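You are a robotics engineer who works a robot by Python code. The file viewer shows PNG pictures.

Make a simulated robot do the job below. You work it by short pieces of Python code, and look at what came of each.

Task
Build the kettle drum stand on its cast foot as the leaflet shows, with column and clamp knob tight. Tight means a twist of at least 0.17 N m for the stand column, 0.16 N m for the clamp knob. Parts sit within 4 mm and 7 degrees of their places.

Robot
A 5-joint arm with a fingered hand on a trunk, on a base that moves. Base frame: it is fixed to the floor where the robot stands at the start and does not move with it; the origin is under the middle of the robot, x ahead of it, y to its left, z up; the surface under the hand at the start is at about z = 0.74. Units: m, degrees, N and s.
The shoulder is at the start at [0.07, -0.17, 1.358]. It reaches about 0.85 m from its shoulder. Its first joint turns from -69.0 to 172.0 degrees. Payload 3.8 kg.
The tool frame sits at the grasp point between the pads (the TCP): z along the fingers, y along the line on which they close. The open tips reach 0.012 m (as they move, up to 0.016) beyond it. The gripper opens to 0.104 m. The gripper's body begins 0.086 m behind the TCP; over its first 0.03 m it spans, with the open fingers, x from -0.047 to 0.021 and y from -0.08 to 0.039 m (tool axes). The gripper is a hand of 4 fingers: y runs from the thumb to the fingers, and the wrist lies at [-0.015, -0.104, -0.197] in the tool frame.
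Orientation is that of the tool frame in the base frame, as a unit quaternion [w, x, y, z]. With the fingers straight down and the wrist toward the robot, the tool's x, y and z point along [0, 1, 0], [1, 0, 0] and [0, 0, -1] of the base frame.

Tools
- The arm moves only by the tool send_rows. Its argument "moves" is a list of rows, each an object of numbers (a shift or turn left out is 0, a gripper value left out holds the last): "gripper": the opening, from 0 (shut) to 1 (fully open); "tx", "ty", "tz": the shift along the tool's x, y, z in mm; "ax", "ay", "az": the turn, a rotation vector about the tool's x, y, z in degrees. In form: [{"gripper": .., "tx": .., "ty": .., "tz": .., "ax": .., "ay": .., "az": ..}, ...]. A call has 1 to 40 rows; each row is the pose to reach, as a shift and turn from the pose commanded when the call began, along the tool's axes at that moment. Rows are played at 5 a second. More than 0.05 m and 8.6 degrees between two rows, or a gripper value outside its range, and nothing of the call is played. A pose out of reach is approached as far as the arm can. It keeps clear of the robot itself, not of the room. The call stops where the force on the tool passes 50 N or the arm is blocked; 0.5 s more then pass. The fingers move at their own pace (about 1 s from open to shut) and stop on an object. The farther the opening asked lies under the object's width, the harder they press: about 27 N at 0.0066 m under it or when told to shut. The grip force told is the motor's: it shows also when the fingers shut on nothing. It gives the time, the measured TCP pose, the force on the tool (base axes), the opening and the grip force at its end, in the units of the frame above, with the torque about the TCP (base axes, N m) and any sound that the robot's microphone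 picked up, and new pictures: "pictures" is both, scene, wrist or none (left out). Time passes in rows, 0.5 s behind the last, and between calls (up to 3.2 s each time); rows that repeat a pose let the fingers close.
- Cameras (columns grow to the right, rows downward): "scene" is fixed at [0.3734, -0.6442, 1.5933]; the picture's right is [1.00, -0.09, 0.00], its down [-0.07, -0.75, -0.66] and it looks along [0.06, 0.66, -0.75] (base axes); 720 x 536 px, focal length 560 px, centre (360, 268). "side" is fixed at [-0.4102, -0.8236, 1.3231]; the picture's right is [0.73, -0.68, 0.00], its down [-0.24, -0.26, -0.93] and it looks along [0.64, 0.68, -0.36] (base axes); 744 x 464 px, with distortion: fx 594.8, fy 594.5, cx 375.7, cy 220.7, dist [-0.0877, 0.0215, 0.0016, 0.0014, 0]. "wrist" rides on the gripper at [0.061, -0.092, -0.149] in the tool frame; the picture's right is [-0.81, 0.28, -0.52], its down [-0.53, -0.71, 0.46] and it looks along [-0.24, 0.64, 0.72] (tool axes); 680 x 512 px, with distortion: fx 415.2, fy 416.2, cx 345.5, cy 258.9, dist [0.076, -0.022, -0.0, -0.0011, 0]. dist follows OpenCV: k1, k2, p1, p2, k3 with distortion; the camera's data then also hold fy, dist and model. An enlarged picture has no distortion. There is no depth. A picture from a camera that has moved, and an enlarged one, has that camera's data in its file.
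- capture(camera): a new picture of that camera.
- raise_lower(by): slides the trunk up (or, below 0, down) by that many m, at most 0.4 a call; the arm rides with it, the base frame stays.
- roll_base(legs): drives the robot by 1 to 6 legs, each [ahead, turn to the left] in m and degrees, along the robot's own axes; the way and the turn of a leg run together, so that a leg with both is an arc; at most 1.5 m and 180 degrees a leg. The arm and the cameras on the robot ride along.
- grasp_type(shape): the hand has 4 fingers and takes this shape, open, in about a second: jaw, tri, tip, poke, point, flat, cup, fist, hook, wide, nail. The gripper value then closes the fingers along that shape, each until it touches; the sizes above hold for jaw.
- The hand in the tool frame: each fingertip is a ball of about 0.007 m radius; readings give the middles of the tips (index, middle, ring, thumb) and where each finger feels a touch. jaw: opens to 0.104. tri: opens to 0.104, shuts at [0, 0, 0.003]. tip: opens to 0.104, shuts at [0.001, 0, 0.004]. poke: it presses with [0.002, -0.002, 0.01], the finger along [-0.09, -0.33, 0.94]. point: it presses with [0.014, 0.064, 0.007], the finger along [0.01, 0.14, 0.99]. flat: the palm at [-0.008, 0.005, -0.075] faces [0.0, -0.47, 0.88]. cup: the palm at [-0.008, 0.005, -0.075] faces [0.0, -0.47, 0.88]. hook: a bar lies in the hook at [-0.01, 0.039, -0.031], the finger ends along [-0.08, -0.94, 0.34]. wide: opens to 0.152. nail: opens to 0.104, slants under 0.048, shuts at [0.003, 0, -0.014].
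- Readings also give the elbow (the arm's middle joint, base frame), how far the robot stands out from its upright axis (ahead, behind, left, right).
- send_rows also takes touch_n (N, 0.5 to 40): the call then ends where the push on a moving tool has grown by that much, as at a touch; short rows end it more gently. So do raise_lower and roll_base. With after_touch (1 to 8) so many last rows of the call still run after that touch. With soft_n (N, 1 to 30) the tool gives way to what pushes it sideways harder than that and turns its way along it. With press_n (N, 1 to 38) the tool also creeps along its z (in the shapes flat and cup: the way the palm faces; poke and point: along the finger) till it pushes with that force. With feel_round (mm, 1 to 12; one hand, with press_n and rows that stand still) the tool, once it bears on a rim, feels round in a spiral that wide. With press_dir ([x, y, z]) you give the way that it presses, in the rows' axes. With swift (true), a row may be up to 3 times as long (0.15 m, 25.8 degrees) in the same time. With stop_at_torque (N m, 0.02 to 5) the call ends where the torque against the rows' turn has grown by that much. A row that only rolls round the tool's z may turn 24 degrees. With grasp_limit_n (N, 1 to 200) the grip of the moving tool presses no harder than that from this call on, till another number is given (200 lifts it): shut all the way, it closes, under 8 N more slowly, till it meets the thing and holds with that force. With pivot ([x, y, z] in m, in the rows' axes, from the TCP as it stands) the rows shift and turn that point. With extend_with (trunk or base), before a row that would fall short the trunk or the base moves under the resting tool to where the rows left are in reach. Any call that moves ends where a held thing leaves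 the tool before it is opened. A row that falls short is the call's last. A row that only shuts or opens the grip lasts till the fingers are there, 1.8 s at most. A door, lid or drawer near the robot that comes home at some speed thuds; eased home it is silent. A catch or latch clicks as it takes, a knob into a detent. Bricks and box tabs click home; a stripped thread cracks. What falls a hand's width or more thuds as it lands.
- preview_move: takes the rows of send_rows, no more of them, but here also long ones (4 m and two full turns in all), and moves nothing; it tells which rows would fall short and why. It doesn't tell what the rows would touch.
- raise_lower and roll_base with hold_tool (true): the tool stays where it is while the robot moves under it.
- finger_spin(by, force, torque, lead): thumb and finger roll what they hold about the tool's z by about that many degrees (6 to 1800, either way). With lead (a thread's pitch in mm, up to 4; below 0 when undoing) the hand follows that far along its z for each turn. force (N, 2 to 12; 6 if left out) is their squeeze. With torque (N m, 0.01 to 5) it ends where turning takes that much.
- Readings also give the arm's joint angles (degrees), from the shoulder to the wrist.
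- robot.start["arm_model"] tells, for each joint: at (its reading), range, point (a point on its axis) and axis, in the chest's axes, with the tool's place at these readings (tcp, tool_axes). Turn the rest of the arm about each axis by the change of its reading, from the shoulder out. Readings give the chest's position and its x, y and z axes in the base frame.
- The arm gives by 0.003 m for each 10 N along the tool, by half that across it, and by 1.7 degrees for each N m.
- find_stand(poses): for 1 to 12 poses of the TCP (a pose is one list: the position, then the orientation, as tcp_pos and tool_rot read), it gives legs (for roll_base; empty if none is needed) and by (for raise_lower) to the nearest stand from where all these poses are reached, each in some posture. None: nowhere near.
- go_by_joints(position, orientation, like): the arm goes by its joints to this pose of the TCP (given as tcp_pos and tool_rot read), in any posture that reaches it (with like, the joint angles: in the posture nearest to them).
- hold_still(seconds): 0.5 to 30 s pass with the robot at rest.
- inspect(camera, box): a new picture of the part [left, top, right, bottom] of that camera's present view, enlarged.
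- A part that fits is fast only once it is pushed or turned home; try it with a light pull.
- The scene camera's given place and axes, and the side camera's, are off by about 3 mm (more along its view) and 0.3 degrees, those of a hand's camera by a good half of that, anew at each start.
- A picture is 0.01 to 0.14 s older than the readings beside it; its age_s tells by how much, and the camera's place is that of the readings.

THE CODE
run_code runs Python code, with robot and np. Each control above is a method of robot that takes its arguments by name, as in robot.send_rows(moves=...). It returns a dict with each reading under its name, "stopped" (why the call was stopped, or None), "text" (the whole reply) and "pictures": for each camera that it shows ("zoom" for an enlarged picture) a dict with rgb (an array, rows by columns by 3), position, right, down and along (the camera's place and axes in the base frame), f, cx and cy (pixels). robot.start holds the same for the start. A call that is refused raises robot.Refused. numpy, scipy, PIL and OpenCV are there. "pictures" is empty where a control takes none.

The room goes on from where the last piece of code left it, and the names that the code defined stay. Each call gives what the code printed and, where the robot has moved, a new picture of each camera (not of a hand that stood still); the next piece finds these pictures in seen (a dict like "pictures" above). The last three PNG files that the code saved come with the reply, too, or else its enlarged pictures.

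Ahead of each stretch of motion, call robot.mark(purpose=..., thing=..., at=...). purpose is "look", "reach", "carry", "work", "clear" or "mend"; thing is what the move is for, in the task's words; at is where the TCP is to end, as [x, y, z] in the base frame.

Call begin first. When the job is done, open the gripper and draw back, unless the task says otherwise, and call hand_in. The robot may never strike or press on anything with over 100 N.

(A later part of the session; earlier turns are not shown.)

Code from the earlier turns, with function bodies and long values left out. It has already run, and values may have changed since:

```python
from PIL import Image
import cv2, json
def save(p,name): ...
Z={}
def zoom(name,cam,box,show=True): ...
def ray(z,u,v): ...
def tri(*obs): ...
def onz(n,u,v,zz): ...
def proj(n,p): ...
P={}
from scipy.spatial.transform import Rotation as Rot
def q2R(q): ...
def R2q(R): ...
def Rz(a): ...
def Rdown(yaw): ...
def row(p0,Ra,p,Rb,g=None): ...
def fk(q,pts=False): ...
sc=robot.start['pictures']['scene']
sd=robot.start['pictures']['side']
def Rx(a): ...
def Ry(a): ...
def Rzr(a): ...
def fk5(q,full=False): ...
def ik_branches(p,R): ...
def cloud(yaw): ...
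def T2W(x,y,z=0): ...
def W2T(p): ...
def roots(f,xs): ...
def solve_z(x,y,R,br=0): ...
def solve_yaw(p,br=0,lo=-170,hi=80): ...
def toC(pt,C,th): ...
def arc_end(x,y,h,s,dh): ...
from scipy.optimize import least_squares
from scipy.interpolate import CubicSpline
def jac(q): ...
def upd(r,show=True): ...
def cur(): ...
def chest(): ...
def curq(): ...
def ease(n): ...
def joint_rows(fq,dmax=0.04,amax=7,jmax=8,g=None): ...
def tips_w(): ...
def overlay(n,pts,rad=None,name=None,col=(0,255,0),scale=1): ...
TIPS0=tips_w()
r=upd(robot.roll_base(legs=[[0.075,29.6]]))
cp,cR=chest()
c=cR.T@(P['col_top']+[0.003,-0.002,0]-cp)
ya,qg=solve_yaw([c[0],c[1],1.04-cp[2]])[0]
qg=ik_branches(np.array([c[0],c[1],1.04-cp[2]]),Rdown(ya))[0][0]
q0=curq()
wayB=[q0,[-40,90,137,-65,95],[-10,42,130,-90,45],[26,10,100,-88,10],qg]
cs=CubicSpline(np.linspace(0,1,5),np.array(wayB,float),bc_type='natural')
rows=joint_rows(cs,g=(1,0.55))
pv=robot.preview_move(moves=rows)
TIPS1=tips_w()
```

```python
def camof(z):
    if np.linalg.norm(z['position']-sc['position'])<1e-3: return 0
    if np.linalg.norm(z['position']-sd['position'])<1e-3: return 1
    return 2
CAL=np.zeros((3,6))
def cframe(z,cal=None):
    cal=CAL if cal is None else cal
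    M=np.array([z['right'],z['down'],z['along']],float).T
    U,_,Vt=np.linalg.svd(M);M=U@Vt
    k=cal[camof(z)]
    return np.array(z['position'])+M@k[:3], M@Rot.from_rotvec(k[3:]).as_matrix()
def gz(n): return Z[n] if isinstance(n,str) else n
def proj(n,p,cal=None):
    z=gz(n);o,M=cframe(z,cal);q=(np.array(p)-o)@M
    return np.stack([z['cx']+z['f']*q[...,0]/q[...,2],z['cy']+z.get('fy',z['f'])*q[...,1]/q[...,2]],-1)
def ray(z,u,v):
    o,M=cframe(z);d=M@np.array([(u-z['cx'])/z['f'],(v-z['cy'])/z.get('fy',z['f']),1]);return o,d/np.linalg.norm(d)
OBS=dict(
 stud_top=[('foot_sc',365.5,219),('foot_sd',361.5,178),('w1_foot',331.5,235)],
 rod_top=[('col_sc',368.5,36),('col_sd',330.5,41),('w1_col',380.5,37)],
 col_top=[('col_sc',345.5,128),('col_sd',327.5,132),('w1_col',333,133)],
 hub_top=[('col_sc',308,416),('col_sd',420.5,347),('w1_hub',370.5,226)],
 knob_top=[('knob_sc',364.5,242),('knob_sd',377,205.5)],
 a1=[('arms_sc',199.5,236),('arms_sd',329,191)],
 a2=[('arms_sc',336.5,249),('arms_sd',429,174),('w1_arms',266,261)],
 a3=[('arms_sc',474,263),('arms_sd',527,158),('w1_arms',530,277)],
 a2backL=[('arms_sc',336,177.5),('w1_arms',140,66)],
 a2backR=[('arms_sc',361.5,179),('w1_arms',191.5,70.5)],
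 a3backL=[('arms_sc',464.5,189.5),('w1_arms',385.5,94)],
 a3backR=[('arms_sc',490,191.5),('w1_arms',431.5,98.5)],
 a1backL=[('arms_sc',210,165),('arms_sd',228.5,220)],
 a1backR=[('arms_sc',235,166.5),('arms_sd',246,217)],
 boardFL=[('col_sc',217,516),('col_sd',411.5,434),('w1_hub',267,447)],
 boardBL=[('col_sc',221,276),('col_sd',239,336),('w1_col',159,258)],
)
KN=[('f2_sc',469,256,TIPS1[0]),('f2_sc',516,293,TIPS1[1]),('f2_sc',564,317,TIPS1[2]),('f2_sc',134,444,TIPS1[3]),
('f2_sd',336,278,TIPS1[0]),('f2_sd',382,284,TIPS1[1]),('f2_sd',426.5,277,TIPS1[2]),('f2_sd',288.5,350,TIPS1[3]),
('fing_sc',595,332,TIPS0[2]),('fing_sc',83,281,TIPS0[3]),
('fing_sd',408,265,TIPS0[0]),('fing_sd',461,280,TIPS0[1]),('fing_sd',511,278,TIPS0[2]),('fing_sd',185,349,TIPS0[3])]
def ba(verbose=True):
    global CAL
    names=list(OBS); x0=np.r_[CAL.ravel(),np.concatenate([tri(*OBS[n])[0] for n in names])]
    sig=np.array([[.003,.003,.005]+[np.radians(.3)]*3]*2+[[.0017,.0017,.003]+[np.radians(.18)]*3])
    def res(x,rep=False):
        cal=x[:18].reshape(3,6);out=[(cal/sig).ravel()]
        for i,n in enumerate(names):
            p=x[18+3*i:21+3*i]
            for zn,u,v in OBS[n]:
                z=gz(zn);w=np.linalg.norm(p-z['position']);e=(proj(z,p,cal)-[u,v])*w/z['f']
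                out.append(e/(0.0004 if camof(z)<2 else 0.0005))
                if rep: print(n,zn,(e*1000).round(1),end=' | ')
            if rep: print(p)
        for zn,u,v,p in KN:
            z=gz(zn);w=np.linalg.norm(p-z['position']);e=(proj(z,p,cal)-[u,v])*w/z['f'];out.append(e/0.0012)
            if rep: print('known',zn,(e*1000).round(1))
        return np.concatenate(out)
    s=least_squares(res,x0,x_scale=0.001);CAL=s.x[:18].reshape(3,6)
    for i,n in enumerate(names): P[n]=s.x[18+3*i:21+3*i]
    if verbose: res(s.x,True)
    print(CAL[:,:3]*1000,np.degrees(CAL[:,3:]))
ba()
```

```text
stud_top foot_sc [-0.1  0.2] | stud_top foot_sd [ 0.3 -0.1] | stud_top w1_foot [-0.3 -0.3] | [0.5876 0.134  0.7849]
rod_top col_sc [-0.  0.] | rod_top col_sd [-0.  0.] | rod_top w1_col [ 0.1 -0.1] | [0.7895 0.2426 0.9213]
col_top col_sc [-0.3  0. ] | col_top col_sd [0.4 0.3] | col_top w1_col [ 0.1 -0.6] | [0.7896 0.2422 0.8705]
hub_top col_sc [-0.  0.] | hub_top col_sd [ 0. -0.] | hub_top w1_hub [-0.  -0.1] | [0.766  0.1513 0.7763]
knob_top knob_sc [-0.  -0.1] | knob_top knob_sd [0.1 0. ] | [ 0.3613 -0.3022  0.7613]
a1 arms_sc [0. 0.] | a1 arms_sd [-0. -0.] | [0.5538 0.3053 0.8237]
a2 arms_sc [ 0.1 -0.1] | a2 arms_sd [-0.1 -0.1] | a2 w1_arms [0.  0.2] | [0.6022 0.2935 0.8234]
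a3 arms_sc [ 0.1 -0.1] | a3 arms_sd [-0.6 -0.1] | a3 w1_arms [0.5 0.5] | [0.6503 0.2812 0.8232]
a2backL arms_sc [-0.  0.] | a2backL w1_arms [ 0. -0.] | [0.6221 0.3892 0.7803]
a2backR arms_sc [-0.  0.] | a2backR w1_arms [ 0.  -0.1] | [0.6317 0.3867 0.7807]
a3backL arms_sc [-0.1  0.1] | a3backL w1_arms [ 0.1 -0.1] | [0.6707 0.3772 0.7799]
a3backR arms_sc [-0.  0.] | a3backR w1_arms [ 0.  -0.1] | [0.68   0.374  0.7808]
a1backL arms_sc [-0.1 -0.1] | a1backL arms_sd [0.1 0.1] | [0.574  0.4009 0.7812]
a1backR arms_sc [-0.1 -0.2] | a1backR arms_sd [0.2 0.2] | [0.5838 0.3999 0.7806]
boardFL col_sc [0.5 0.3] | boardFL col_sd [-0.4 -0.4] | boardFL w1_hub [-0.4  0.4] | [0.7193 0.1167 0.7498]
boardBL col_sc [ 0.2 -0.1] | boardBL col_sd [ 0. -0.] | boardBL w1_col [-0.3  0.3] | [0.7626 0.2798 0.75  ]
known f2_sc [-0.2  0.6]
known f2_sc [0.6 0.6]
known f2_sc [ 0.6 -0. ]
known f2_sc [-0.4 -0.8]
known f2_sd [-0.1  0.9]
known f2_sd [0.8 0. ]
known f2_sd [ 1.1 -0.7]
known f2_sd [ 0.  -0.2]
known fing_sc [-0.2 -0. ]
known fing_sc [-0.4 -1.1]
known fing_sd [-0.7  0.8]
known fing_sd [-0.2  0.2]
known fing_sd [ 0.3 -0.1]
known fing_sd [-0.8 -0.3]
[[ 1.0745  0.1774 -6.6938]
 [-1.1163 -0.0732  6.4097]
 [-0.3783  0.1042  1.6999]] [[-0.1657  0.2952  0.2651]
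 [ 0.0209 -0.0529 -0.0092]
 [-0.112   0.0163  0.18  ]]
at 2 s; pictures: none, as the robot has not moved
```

```python
def ok(rows):
    pv=robot.preview_move(moves=rows)
    good='every row is in reach' in pv['text']
    if not good: print(pv['text'])
    return good
COL=(P['col_top']+P['rod_top'])/2
cp,cR=chest()
c=cR.T@(np.r_[COL[:2],1.06]-cp); print(c)
ya,qg=solve_yaw(c)[0]
qg=ik_branches(c,Rdown(ya))[0][0]
q0=curq();print(q0,qg)
wayB=[q0,[-40,90,137,-65,95],[-10,42,130,-90,45],[28,10,98,-88,10],qg]
cs=CubicSpline(np.linspace(0,1,5),np.array(wayB,float),bc_type='natural')
rows=joint_rows(cs)
robot.mark(purpose='reach',thing='stand column',at=[0.79,0.242,0.862])
if ok(rows):
    r=upd(robot.send_rows(moves=rows))
    if r['stopped'] is None and np.linalg.norm(cur()[0][:2]-COL[:2])<0.01:
        r=upd(robot.raise_lower(by=-0.1),False)
        r=upd(robot.grasp_type(shape='tip'))
```

```text
[ 0.7367 -0.1495 -0.2989]
[-52.9 133.  136.9 -46.9 133. ] [ 52.9232  -0.4056  59.2008 -75.1245  -0.3992]
time: 8.3
tcp_pos: [0.7898, 0.244, 1.0588]
tool_rot: [0.0, 0.503, 0.864, 0.001]
contact_force: [0.1, 0.0, 0.6]
wrist_torque: [-0.01, -0.01, 0.04]
grip_width: 0.1039
gripper_force: 0.0
shape: jaw
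fingertips: [[0.0066, 0.0579, 0.0036], [-0.0116, 0.0591, 0.004], [-0.0283, 0.0595, -0.0005], [0.0003, -0.0583, 0.0018]]
joint angles: [52.7, -0.5, 0.0, 59.7, 0.0, -75.2, -0.5]
elbow: [0.4672, 0.0463, 1.1756]
joints allow a turn about the tool's z of: [0.0, 0.0]
trunk travel left (down, up): [-0.811, 0.129]
robot x, y, heading: [0.0716, 0.0195, 28.5]
stands out: [0.812, 0.272, 0.309, 0.309]
chest position: [0.074, 0.0187, 1.3578]
chest axes: [[0.876, 0.4823, -0.0001], [-0.4823, 0.876, -0.0001], [0.0001, 0.0001, 1.0]]
time: 11.0
tcp_pos: [0.7895, 0.2436, 0.9587]
tool_rot: [-0.001, 0.504, 0.864, 0.001]
contact_force: [-0.6, 0.4, -0.5]
wrist_torque: [0.05, 0.0, -0.01]
grip_width: 0.0977
gripper_force: 0.1
shape: tip
fingertips: [[0.0002, 0.0585, 0.0015], [-0.0094, -0.0036, -0.0424], [-0.0253, -0.0083, -0.0498], [0.0003, -0.0583, 0.0018]]
joint angles: [52.6, -0.5, 0.0, 59.7, 0.0, -75.2, -0.4]
elbow: [0.4644, 0.0452, 1.0746]
trunk travel left (down, up): [-0.711, 0.229]
robot x, y, heading: [0.0716, 0.0195, 28.5]
stands out: [0.803, 0.272, 0.309, 0.309]
chest position: [0.0734, 0.0176, 1.2587]
chest axes: [[0.876, 0.4823, 0.0], [-0.4823, 0.876, 0.0001], [0.0001, -0.0001, 1.0]]
at 11 s; pictures: scene, wrist, side
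```

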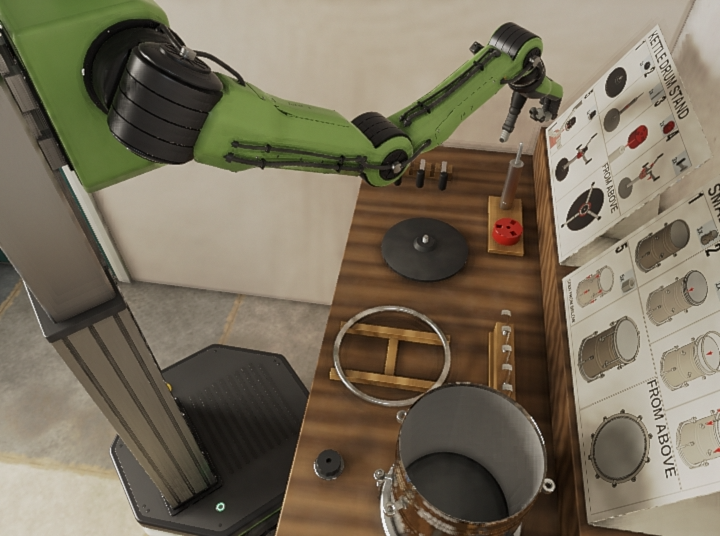

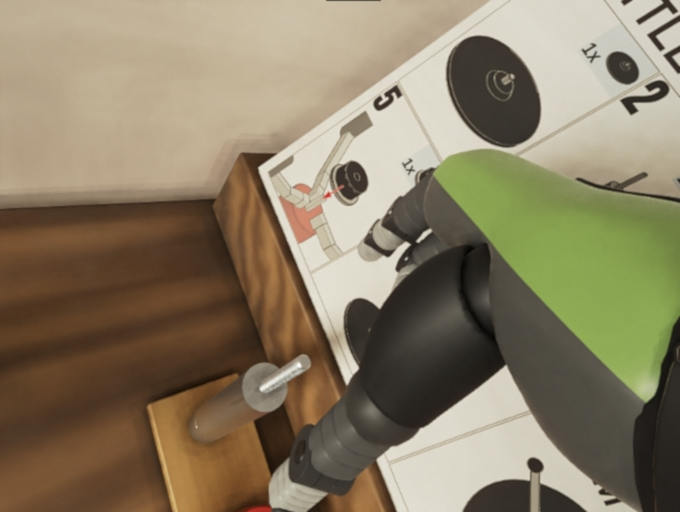

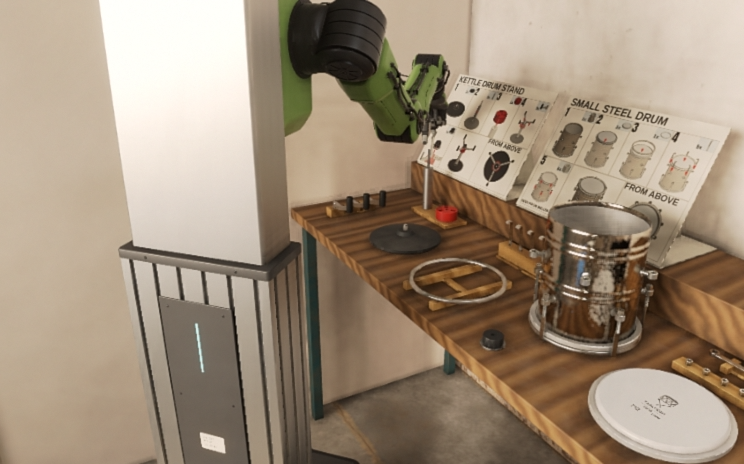

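```python
zoom('w2_col','wrist',[170,310,350,446])
zoom('f3_sc','scene',[465,70,595,167])
zoom('f3_sd','side',[370,100,494,177])
TIPS2=tips_w()
for n in ['w2_col','f3_sc','f3_sd']:
    overlay(n,TIPS2,0.007); print(n,[proj(n,p).round(1) for p in TIPS2+[P['rod_top'],P['col_top']]])
```

```text
w2_col [array([ 748. , -235.9]), array([930.7,  56.3]), array([1107.2,  156. ]), array([439.2, 659.5]), array([494.7, 213.7]), array([351.8, 305.4])]
f3_sc [array([450.1, 262.6]), array([378.1, 225.3]), array([408.6, 232.8]), array([217.1, 374.5]), array([315.1, 403.1]), array([286.1, 516. ])]
f3_sd [array([380.6, 195.5]), array([376.1, 129.9]), array([409.2, 117.7]), array([325. , 250.9]), array([353.3, 298.8]), array([350.7, 405. ])]
at 14 s; pictures: w2_col_o.png, f3_sc_o.png, f3_sd_o.png
```

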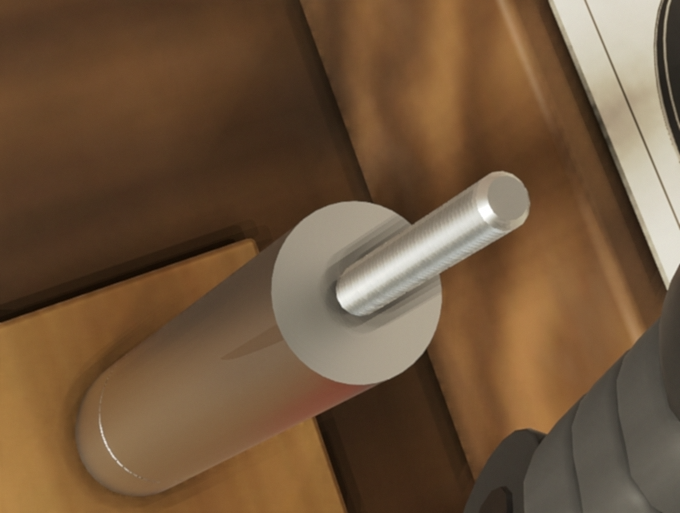

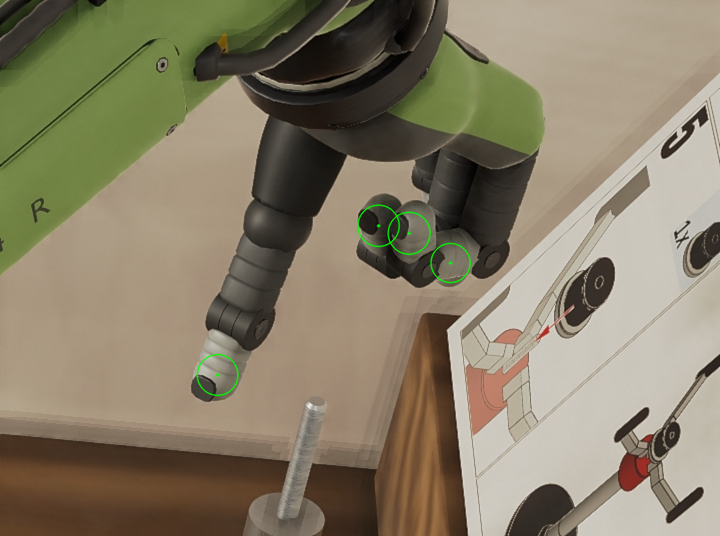

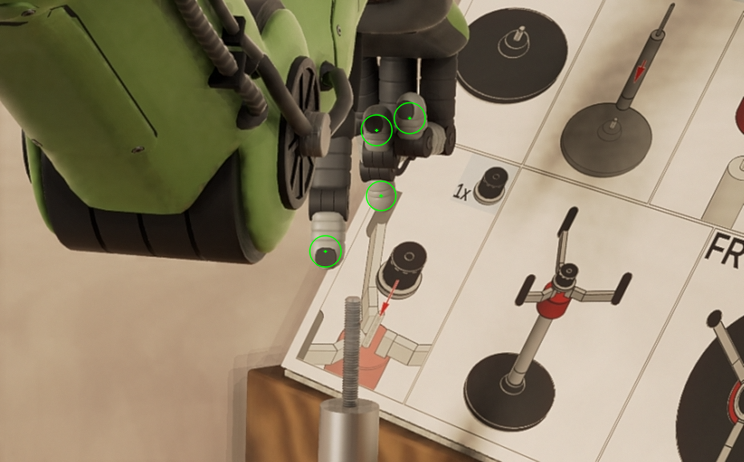

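```python
OBS['rod_top'].append(('w2_col',508,198.5)); OBS['col_top'].append(('w2_col',358,292))
KN+= [('f3_sc',216,378,TIPS2[3]),('f3_sd',328,249,TIPS2[3]),('f3_sd',381,196,TIPS2[0])]
ba()
print(Z['w2_col']['position'],cur()[0]+cur()[1]@np.array([0.061,-0.092,-0.149]))
print(seen.keys(), {k:v for k,v in seen['wrist'].items() if k!='rgb'})
```

```text
stud_top foot_sc [-0.2  0.2] | stud_top foot_sd [ 0.2 -0.1] | stud_top w1_foot [-0.1 -0.3] | [0.5882 0.1355 0.784 ]
rod_top col_sc [0.1 0. ] | rod_top col_sd [ 0.1 -0.1] | rod_top w1_col [ 0.2 -0.1] | rod_top w2_col [-0.6  0.1] | [0.7911 0.2444 0.9207]
col_top col_sc [-0.2  0. ] | col_top col_sd [0.4 0.3] | col_top w1_col [ 0.  -0.7] | col_top w2_col [0.1 0.1] | [0.7913 0.2443 0.8695]
hub_top col_sc [-0.1  0. ] | hub_top col_sd [0.1 0. ] | hub_top w1_hub [-0.  -0.1] | [0.7674 0.153  0.7752]
knob_top knob_sc [-0. -0.] | knob_top knob_sd [0. 0.] | [ 0.361  -0.3021  0.7607]
a1 arms_sc [0. 0.] | a1 arms_sd [-0. -0.] | [0.5546 0.3073 0.823 ]
a2 arms_sc [ 0. -0.] | a2 arms_sd [-0.1 -0. ] | a2 w1_arms [0.1 0.1] | [0.603  0.2954 0.8227]
a3 arms_sc [-0.  -0.1] | a3 arms_sd [-0.6 -0.1] | a3 w1_arms [0.6 0.5] | [0.6513 0.2833 0.8224]
a2backL arms_sc [-0.  0.] | a2backL w1_arms [ 0. -0.] | [0.6231 0.3913 0.7797]
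a2backR arms_sc [-0.  0.] | a2backR w1_arms [ 0.  -0.1] | [0.6328 0.3889 0.7801]
a3backL arms_sc [-0.   0.1] | a3backL w1_arms [ 0.1 -0.1] | [0.6719 0.3794 0.7792]
a3backR arms_sc [-0.  0.] | a3backR w1_arms [ 0. -0.] | [0.6813 0.3762 0.7801]
a1backL arms_sc [-0.1 -0.1] | a1backL arms_sd [0.1 0.1] | [0.575  0.4035 0.7804]
a1backR arms_sc [-0.1 -0.2] | a1backR arms_sd [0.2 0.2] | [0.5848 0.4025 0.7797]
boardFL col_sc [0.5 0.3] | boardFL col_sd [-0.4 -0.4] | boardFL w1_hub [-0.3  0.4] | [0.7204 0.1183 0.7486]
boardBL col_sc [ 0.2 -0.1] | boardBL col_sd [ 0.1 -0.1] | boardBL w1_col [-0.4  0.3] | [0.7642 0.2821 0.7488]
known f2_sc [-0.5  0.9]
known f2_sc [0.3 0.9]
known f2_sc [0.3 0.2]
known f2_sc [-0.4 -0.6]
known f2_sd [0.1 0.9]
known f2_sd [1. 0.]
known f2_sd [ 1.3 -0.7]
known f2_sd [ 0.2 -0.2]
known fing_sc [-0.  -0.3]
known fing_sc [ 0.  -1.2]
known fing_sd [-0.7  0.6]
known fing_sd [-0.2  0.1]
known fing_sd [ 0.2 -0.2]
known fing_sd [-0.7 -0.3]
known f3_sc [-0.3 -0.6]
known f3_sd [-1.   0.8]
known f3_sd [ 0.2 -0.3]
[[ 0.3338  1.0209 -7.9598]
 [-1.2547 -0.4095  4.3944]
 [-2.0793  0.2007  1.8238]] [[-0.098   0.338   0.3008]
 [ 0.0031 -0.0749  0.0524]
 [-0.0075  0.1417  0.3103]]
[0.68   0.2511 1.1093] [0.6795 0.251  1.1078]
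dict_keys(['scene', 'wrist', 'side']) {'position': array([0.68  , 0.2511, 1.1094]), 'right': array([ 0.6384, -0.5702,  0.5172]), 'down': array([-0.3576, -0.8147, -0.4566]), 'along': array([ 0.6816,  0.1065, -0.7239]), 'f': 415.2, 'cx': 345.5, 'cy': 258.9, 'fy': 416.2, 'dist': array([ 0.076 , -0.022 , -0.    , -0.0011,  0.    ]), 'model': 'radial', 'age_s': 0.02}
at 14 s; pictures: none, as the robot has not moved
```

```python
def yaw_of(R): return float(np.degrees(np.arctan2(R[1,1],R[0,1])))
def down_pose(p,guess=None,cpose=None):
    """tool straight down (world) at p, with the heading that the arm has there"""
    cp,cR=cpose or chest(); c=cR.T@(np.array(p)-cp)
    h=np.degrees(np.arctan2(cR[1,0],cR[0,0]))
    def f(a):
        b=ik_branches(c,cR.T@Rdown(a)); return b[0][1] if b else None
    g=yaw_of(cur()[1]) if guess is None else guess
    for w,st in ((6,2.),(40,4.),(130,4.)):
        rs=roots(f,np.arange(g-w,g+w+.1,st))
        if rs: break
    a=min(rs,key=lambda v:abs(v-g))
    q,m,good=ik_branches(c,cR.T@Rdown(a))[0]
    return a,q,good
def path_rows(pts,g=None,dmax=0.035,amax=6,smooth=0.03,verbose=True,n=None):
    """rounded polyline from the present TCP through pts; the tool down, its heading as the arm needs"""
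    p0,Ra=cur(); W=np.array([p0]+[np.array(p,float) for p in pts])
    L=np.r_[0,np.cumsum(np.linalg.norm(np.diff(W,axis=0),axis=1))]
    dense=[W[0]]
    for i in range(1,len(W)-1):
        d=min(smooth,(L[i]-L[i-1])/2,(L[i+1]-L[i])/2)
        a=W[i]+(W[i-1]-W[i])/(L[i]-L[i-1])*d; b=W[i]+(W[i+1]-W[i])/(L[i+1]-L[i])*d
        dense+= [(1-t)**2*a+2*t*(1-t)*W[i]+t*t*b for t in np.linspace(0,1,7)]
    dense.append(W[-1]); D=np.array(dense); LD=np.r_[0,np.cumsum(np.linalg.norm(np.diff(D,axis=0),axis=1))]
    at=lambda s:np.array([np.interp(s,LD,D[:,k]) for k in range(3)])
    ss=np.linspace(0,LD[-1],40);ya=yaw_of(Ra);ys=[];qs=[]
    for s in ss:
        ya,q,good=down_pose(at(s),ya);ys.append(ya);qs.append(q)
        if not good: print('joint limit',at(s),q)
    cost=np.r_[0,np.cumsum(np.maximum(np.maximum(np.diff(ss)/dmax,np.abs(np.diff(ys))/amax),np.abs(np.diff(qs,axis=0)).max(1)/9))]
    n=n or max(1,int(np.ceil(cost[-1]*1.26))); sv=np.interp(ease(n)*cost[-1],cost,ss)
    rows=[]
    for i,s in enumerate(sv):
        ya,q,good=down_pose(at(s),np.interp(s,ss,ys))
        r_=row(p0,Ra,at(s),Rdown(ya))
        if g is not None:
            r_['gripper']=float(g if np.isscalar(g) else g[0]+(g[1]-g[0])*min(1,(i+1)/n/(g[2] if len(g)>2 else 1)))
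        rows.append(r_)
    if verbose: print(n,'rows; end yaw',round(ya,1),'q',q.round(0))
    return rows
def brief(r):
    upd(r,False)
    p,R=cur()
    print('t',r.get('time'),'stopped:',r['stopped'],'tcp',p,'yaw',round(yaw_of(R),1),'z-axis',R[:,2].round(3),'F',r.get('contact_force'),'T',r.get('wrist_torque'),'w',r.get('grip_width'),'gf',r.get('gripper_force'))
    for l in r['text'].split('\n'):
        if not l.startswith(('time','tcp_pos','tool_rot','contact_force','wrist_torque','grip_width','gripper_force','shape','elbow','trunk travel','robot x','stands out','chest')): print('   ',l)
    return r
def go(pts,g=None,dmax=0.035,smooth=0.03,n=None,hold=0,**kw):
    rows=path_rows(pts,g,dmax,smooth=smooth,n=n)
    rows+= [dict(rows[-1]) for _ in range(hold)]
    if not ok(rows): return None
    return brief(robot.send_rows(moves=rows,**kw))
COL=(P['col_top']+P['rod_top'])/2
p,R=cur()
tgt=np.r_[COL[:2],0.8625]-R[:,0]*0.0025
print(tgt)
robot.mark(purpose='reach',thing='stand column',at=tgt.tolist())
r=go([np.r_[tgt[:2],0.945],np.r_[tgt[:2],0.905]],g=(0.94,0.5),dmax=0.02)
r=go([tgt],dmax=0.012,touch_n=4)
zoom('w3','wrist',[230,230,430,381]);zoom('f4_sc','scene',[460,100,580,189]);zoom('f4_sd','side',[370,120,494,197])
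```

```text
[0.7924 0.2422 0.8625]
4 rows; end yaw 29.4 q [ 51.  -0.  53. -66.  -0.]
t 15.5 stopped: None tcp [0.7937 0.2418 0.9053] yaw 29.3 z-axis [ 0.001 -0.003 -1.   ] F [-1.2, 0.8, 0.0] T [-0.02, 0.01, 0.0] w 0.0539 gf 6.6
    fingertips: [[0.0, 0.0322, 0.004], [-0.009, -0.0033, -0.0469], [-0.0259, -0.0067, -0.0553], [-0.0002, -0.0347, 0.0034]]
    joint angles: [50.7, -0.3, 0.0, 52.6, 0.0, -66.3, -0.5]
    joints allow a turn about the tool's z of: [0.0, 0.0]
5 rows; end yaw 29.4 q [ 50.  -0.  45. -58.  -0.]
t 17.5 stopped: None tcp [0.791  0.2419 0.8635] yaw 29.5 z-axis [ 0.001  0.002 -1.   ] F [0.4, 0.2, -0.2] T [-0.02, 0.02, -0.01] w 0.05 gf 0.1
    fingertips: [[0.0004, 0.0328, 0.0038], [-0.009, -0.0033, -0.0469], [-0.0253, -0.0072, -0.0556], [0.0001, -0.0335, 0.0023]]
    joint angles: [49.6, -0.4, 0.0, 46.3, 0.0, -58.9, -0.4]
    joints allow a turn about the tool's z of: [0.0, 0.0]
at 18 s; pictures: scene, wrist, side, w3.png, f4_sc.png, f4_sd.png
```

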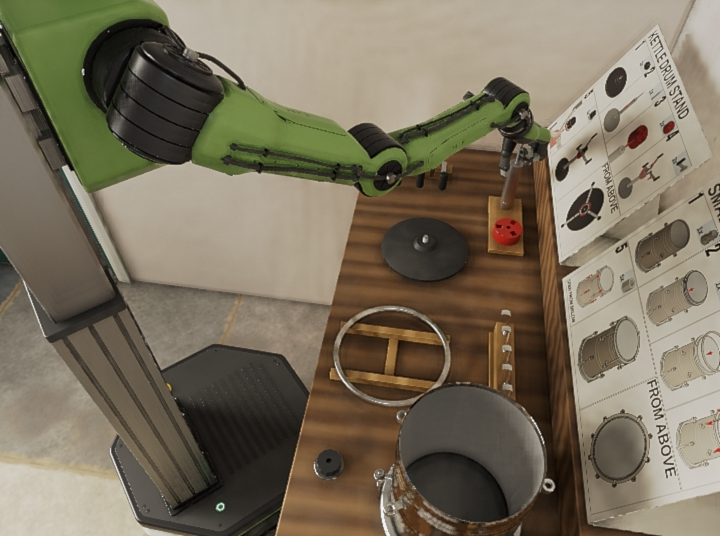

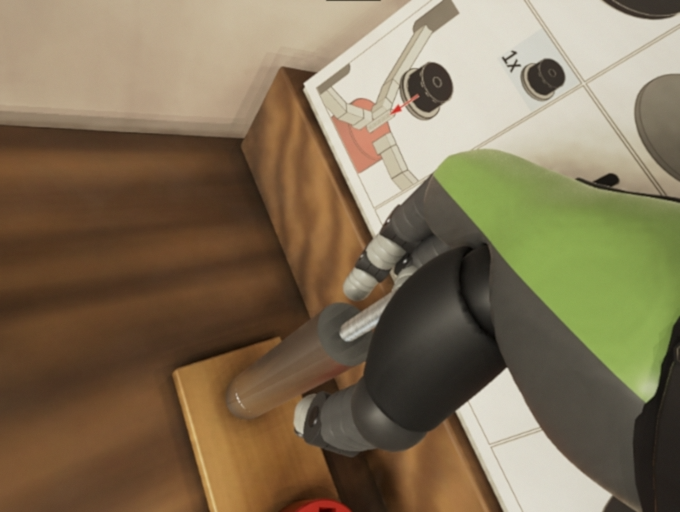

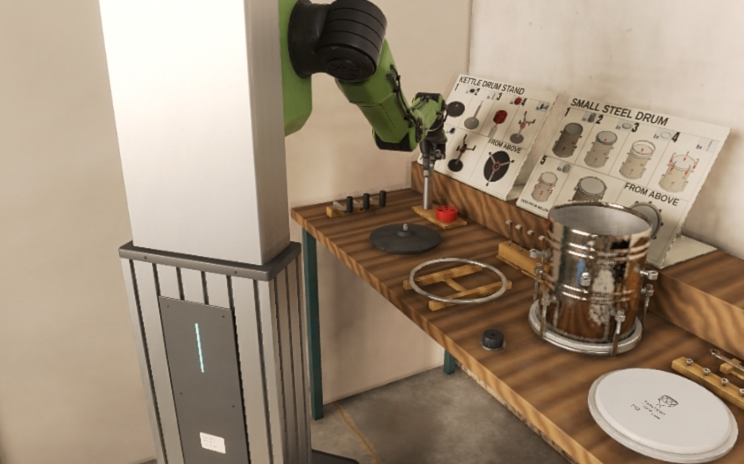

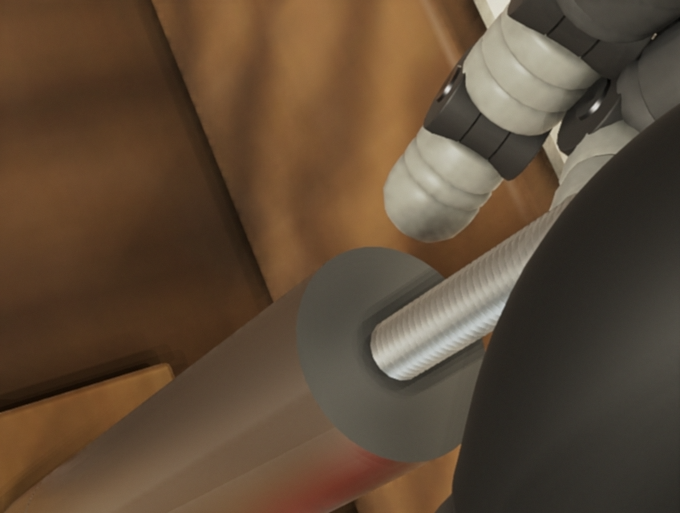

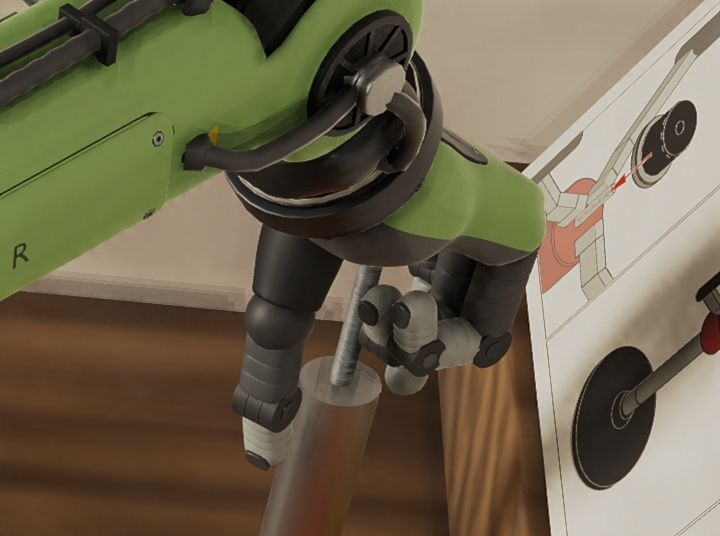

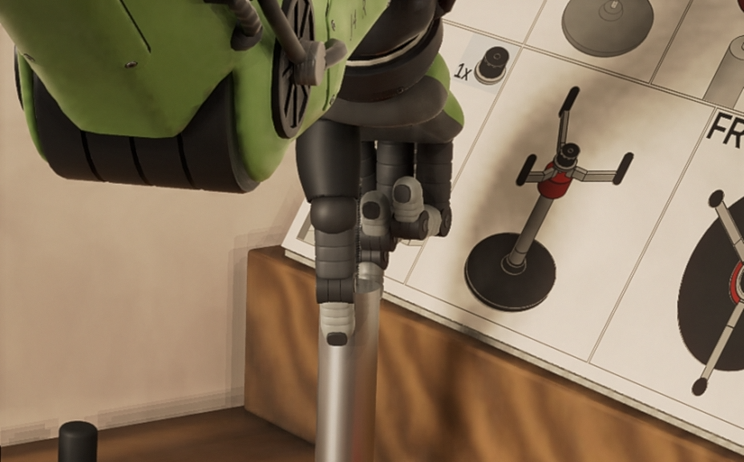

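```python
TIPS3=tips_w()
p,R=cur()
print(proj('w3',P['col_top']),proj('w3',TIPS3[0]))
def circle(c,r,n=60,R=np.eye(3)):
    t=np.linspace(0,2*np.pi,n,endpoint=False); return np.array(c)+(np.c_[np.cos(t),np.sin(t),0*t]*r)@R.T
def draw(n,curves,name=None,scale=1):
    z=Z[n]; im=z['rgb'].copy()
    if scale!=1: im=cv2.resize(im,None,fx=scale,fy=scale,interpolation=cv2.INTER_CUBIC)
    for c in curves:
        u=(proj(z,np.array(c))+0.5)*scale-0.5
        cv2.polylines(im,[(u*16).astype(np.int32)],True,(0,255,0),1,cv2.LINE_AA,4)
    Image.fromarray(im).save((name or n)+'_o.png')
for n in ['w3','f4_sc']: draw(n,[circle(P['col_top'],0.015),circle(P['col_top'],0.004)])
print('col in tool',R.T@(P['col_top']-p), R.T@(onz('w3',397,353,0.8695)-p))
print(proj('f4_sd',TIPS3[3]),proj('f4_sc',TIPS3[3]),proj('f4_sc',TIPS3[0]))
```

```text
[396.7748 343.5614] [428.2626 191.9481]
col in tool [ 0.002   0.0014 -0.006 ] [ 0.0015  0.0003 -0.006 ]
[337.8568 323.6524] [266.7223 440.3023] [400.6922 373.6081]
at 18 s; pictures: w3_o.png, f4_sc_o.png
```

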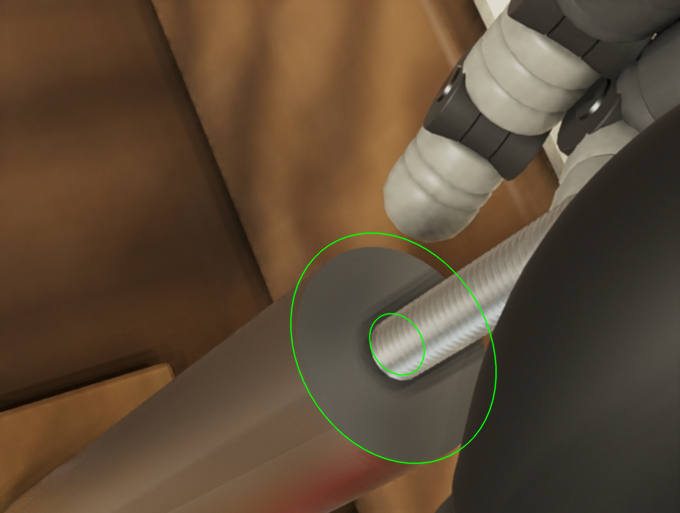

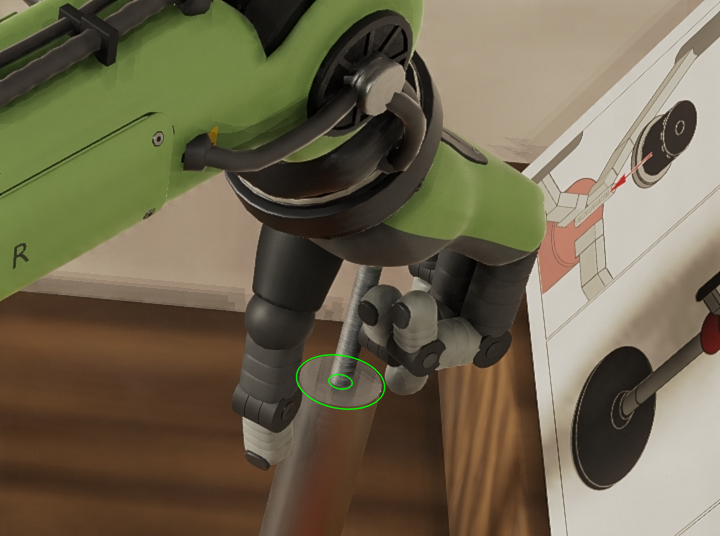

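```python
r=brief(robot.send_rows(moves=[{'gripper':0.0}],grasp_limit_n=20))
zoom('w4','wrist',[200,250,440,431]);zoom('f5_sc','scene',[440,110,600,229]);zoom('f5_sd','side',[355,135,499,225])
```

```text
t 19.4 stopped: None tcp [0.7914 0.2419 0.8632] yaw 29.5 z-axis [ 0.001  0.002 -1.   ] F [0.6, -0.4, -0.7] T [0.0, -0.03, 0.05] w 0.0189 gf 19.7
    mean force: [0.27, -0.07, 0.0]
    fingertips: [[0.0012, 0.0162, 0.0033], [-0.0086, -0.0031, -0.0513], [-0.0246, -0.0074, -0.0599], [-0.0005, -0.0203, 0.0027]]
    touch: [[0.0006, 0.0118, 0.0041], -, -, [0.001, -0.0151, 0.0029]]
    joint angles: [49.6, -0.3, 0.0, 46.2, 0.0, -58.8, -0.4]
    joints allow a turn about the tool's z of: [0.0, 0.0]
at 19 s; pictures: scene, wrist, side, w4.png, f5_sc.png, f5_sd.png
```

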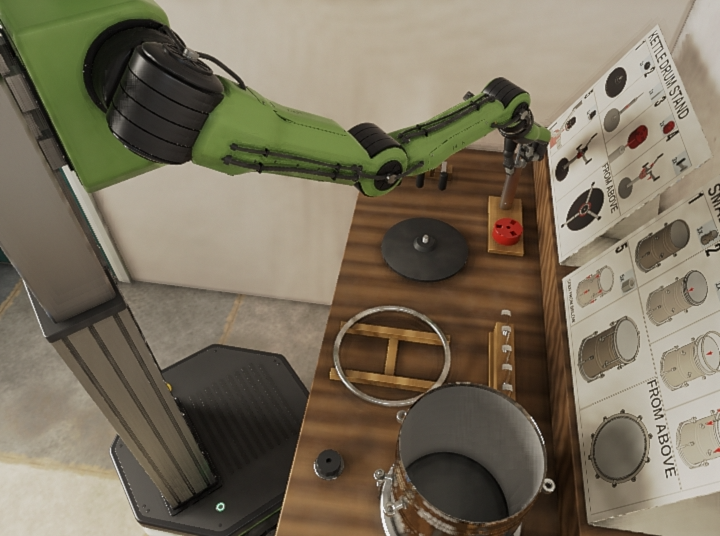

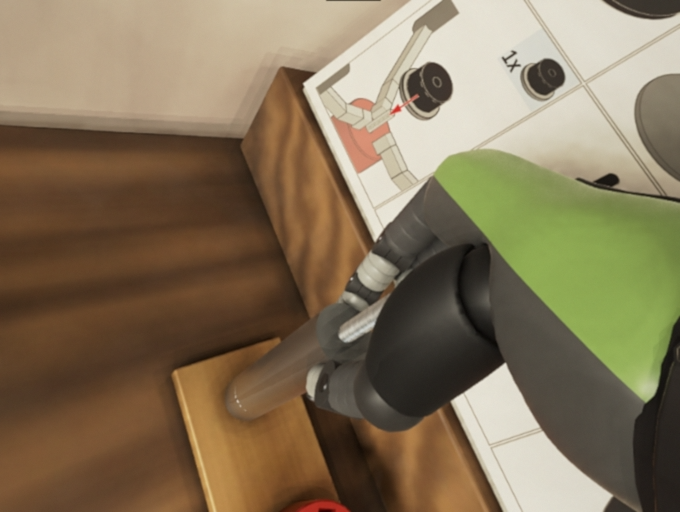

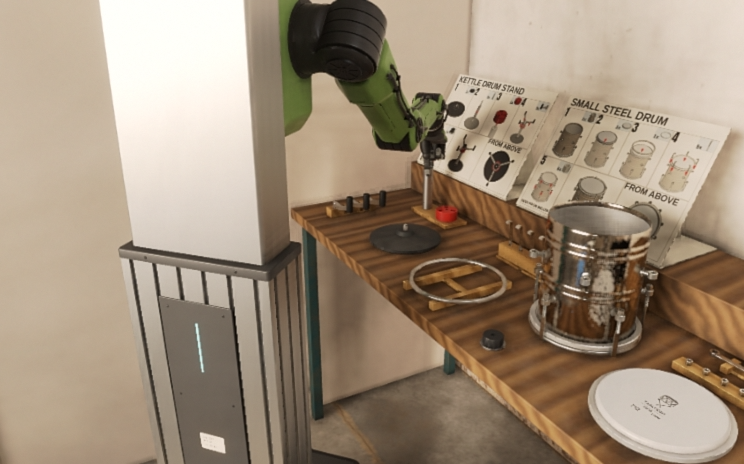

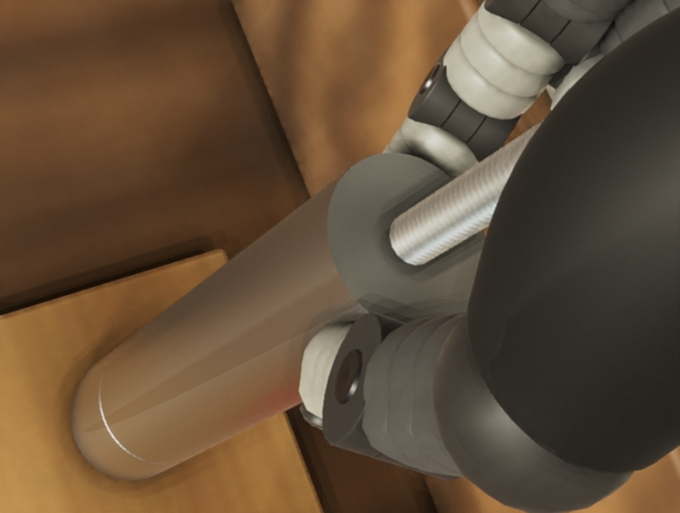

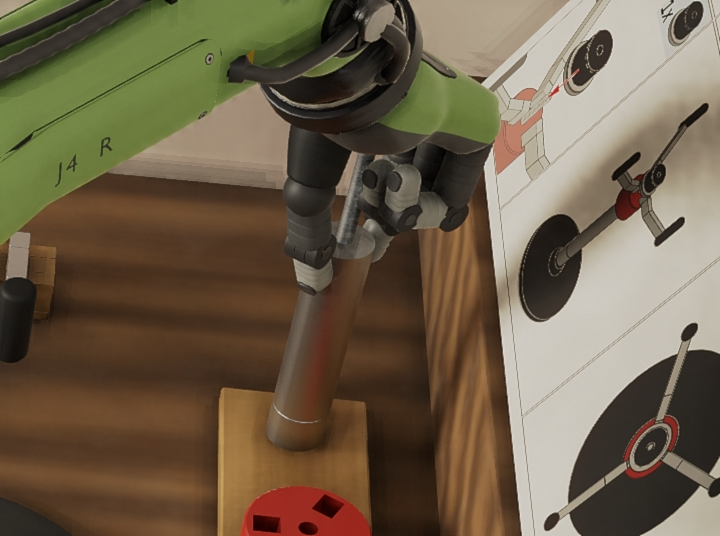

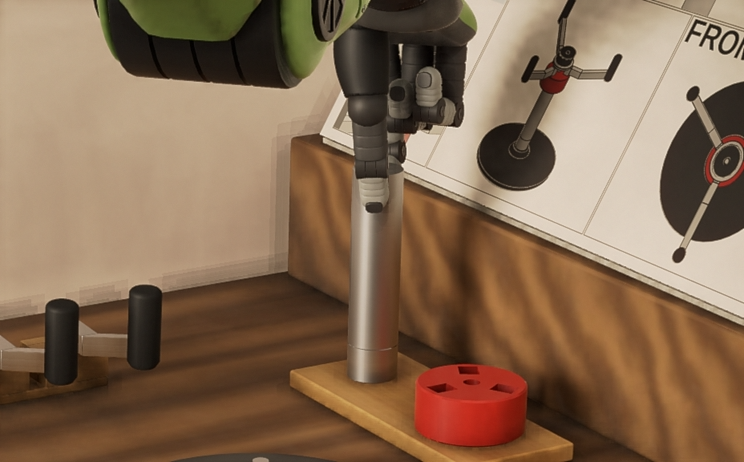

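```python
p,R=cur()
G0=p.copy()
off=R@np.array([0.001,-0.001,0])
ST_=P['stud_top']
tgt=np.r_[ST_[:2]-off[:2], p[2]+(ST_[2]+0.012-0.749)]
robot.mark(purpose='carry',thing='stand column',at=(tgt-[0,0,0.014]).tolist())
r=go([p+[0,0,0.028]],dmax=0.008,touch_n=15)
if r and r['stopped'] is None and r['grip_width']>0.012:
    r=go([p+[0,0,0.07],np.r_[tgt[:2],p[2]+0.07],tgt],dmax=0.022,smooth=0.03,hold=2)
zoom('w5','wrist',[160,300,360,451]);zoom('f6_sc','scene',[365,165,505,269]);zoom('f6_sd','side',[335,150,479,240])
```

```text
5 rows; end yaw 29.4 q [ 50.  -0.  51. -64.  -0.]
t 21.0 stopped: None tcp [0.7911 0.2424 0.892 ] yaw 29.5 z-axis [ 0.001  0.002 -1.   ] F [0.2, 0.5, -2.7] T [0.02, -0.02, -0.01] w 0.0189 gf 20.1
    fingertips: [[0.0012, 0.0162, 0.0033], [-0.0091, -0.0015, -0.0593], [-0.0251, -0.0038, -0.0659], [-0.0005, -0.0203, 0.0027]]
    touch: [[0.0012, 0.012, 0.0033], -, -, [0.0012, -0.0155, 0.0028]]
    joint angles: [49.8, -0.4, 0.0, 51.7, 0.0, -64.4, -0.4]
    joints allow a turn about the tool's z of: [0.0, 0.0]
17 rows; end yaw 30.5 q [ 13.  -1. 120. -96.  -2.]
t 25.7 stopped: None tcp [0.5912 0.1363 0.9069] yaw 30.7 z-axis [ 0.  0. -1.] F [0.0, -0.1, -2.6] T [0.01, -0.03, 0.03] w 0.0175 gf 19.8
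    mean force: [-0.04, 0.06, -2.19]
    fingertips: [[0.0004, 0.0157, 0.0035], [-0.0091, -0.0015, -0.0593], [-0.0251, -0.0038, -0.0659], [0.0013, -0.0199, 0.0035]]
    touch: [[-0.0006, 0.011, 0.0036], -, -, [0.0012, -0.0145, 0.003]]
    joint angles: [13.3, -1.2, 0.0, 119.2, 0.0, -95.6, -1.8]
    joints allow a turn about the tool's z of: [0.0, 0.0]
at 26 s; pictures: scene, wrist, side, w5.png, f6_sc.png, f6_sd.png
```

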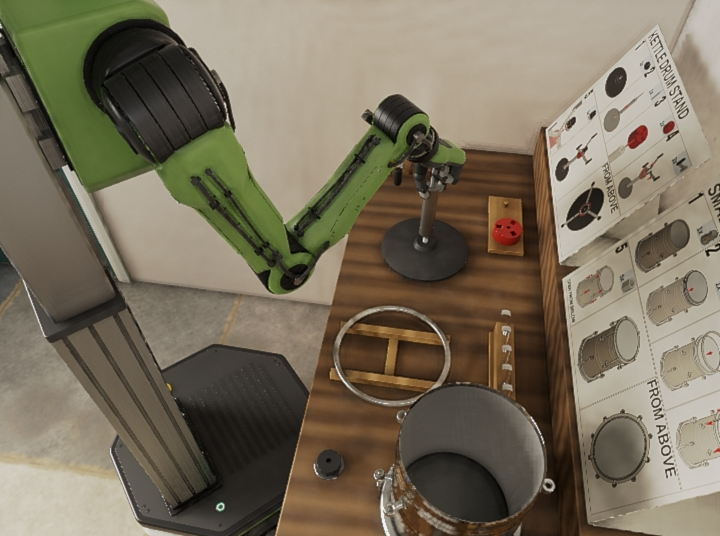

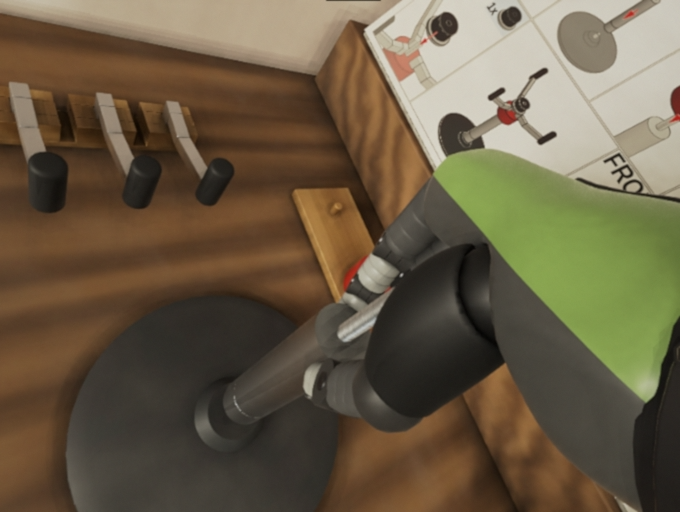

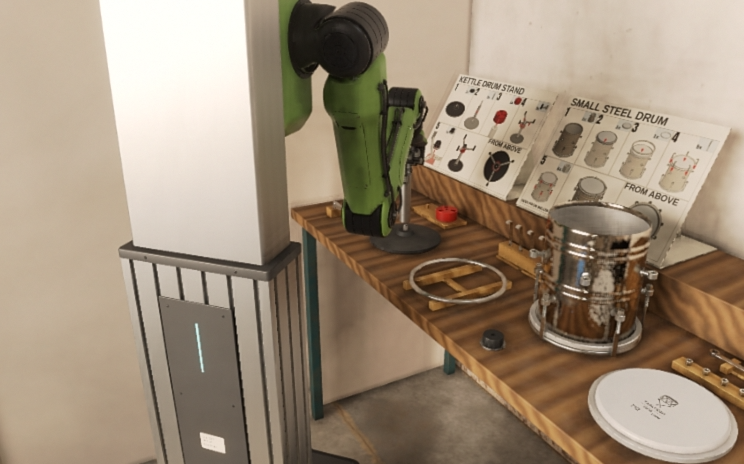

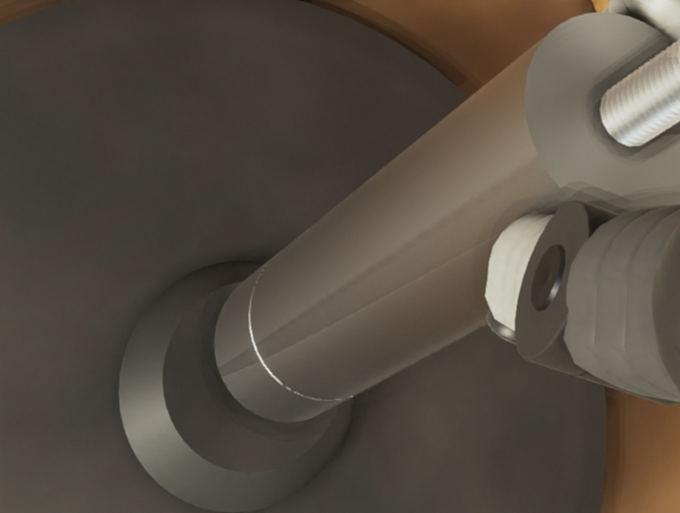

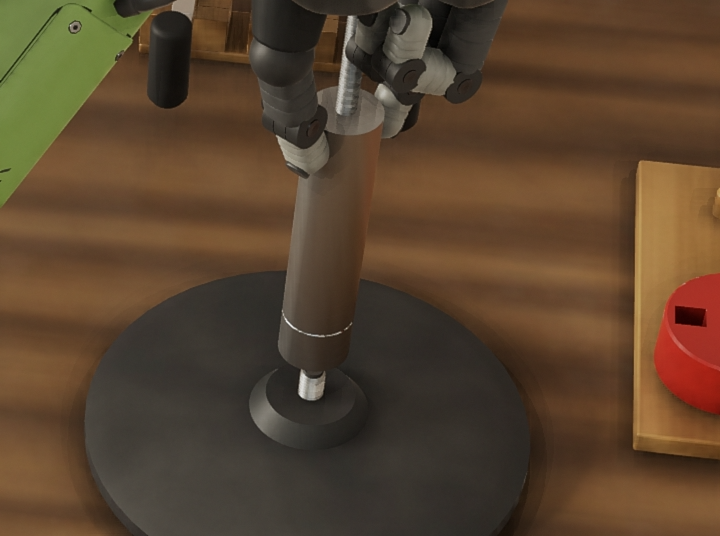

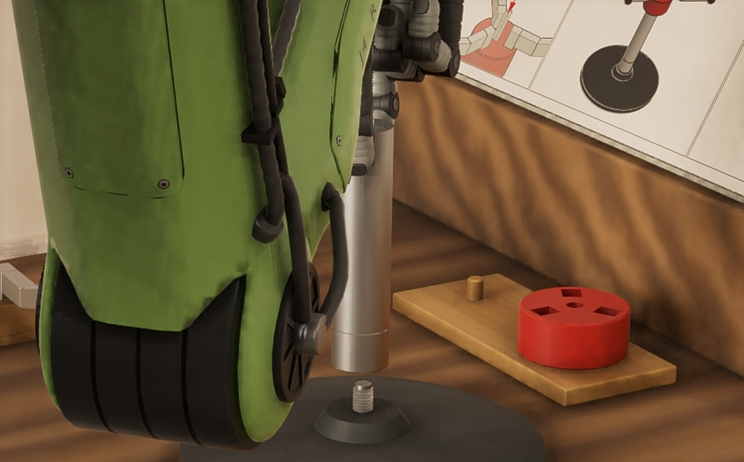

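```python
zoom('f7_sc','scene',[366,180,486,269],False);zoom('f7_sd','side',[343,170,467,247],False)
def crop(n,box,scale=4,name=None,curves=(),grid=True,gamma=1.0):
    z=Z[n]; l,t,r_,b=box
    im=cv2.resize(z['rgb'][t:b,l:r_],None,fx=scale,fy=scale,interpolation=cv2.INTER_CUBIC)
    if gamma!=1: im=(255*(im/255.)**gamma).astype(np.uint8)
    for c in curves:
        u=(proj(z,np.array(c))-[l,t]+0.5)*scale-0.5
        for a in u: cv2.circle(im,(int(a[0]*16),int(a[1]*16)),14,(0,255,0),-1,cv2.LINE_AA,4)
    if grid:
        for x in range((l//20+1)*20,r_,20):
            X=int((x-l+0.5)*scale);cv2.line(im,(X,0),(X,8),(255,255,0));cv2.putText(im,str(x),(X-12,20),0,0.4,(255,255,0),1)
        for y in range((t//20+1)*20,b,20):
            Y=int((y-t+0.5)*scale);cv2.line(im,(0,Y),(8,Y),(255,255,0));cv2.putText(im,str(y),(10,Y+4),0,0.4,(255,255,0),1)
    if name is not False: Image.fromarray(im).save((name or n)+'_c.png')
    return im
S0=P['stud_top']
cb=np.r_[S0[:2],0.7927]
curv=[circle(cb,0.014,40),circle(cb+[0,0,0.12],0.014,40),circle(S0,0.004,16),circle(S0-[0,0,0.013],0.0195,40)]
crop('f7_sc',[270,170,450,440],3,curves=curv,gamma=0.7);crop('f7_sd',[290,210,450,400],4,curves=curv,gamma=0.7);crop('w5',[100,220,400,512],3,curves=curv,gamma=0.7)
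```

```text
at 26 s; pictures: f7_sc_c.png, f7_sd_c.png, w5_c.png
```

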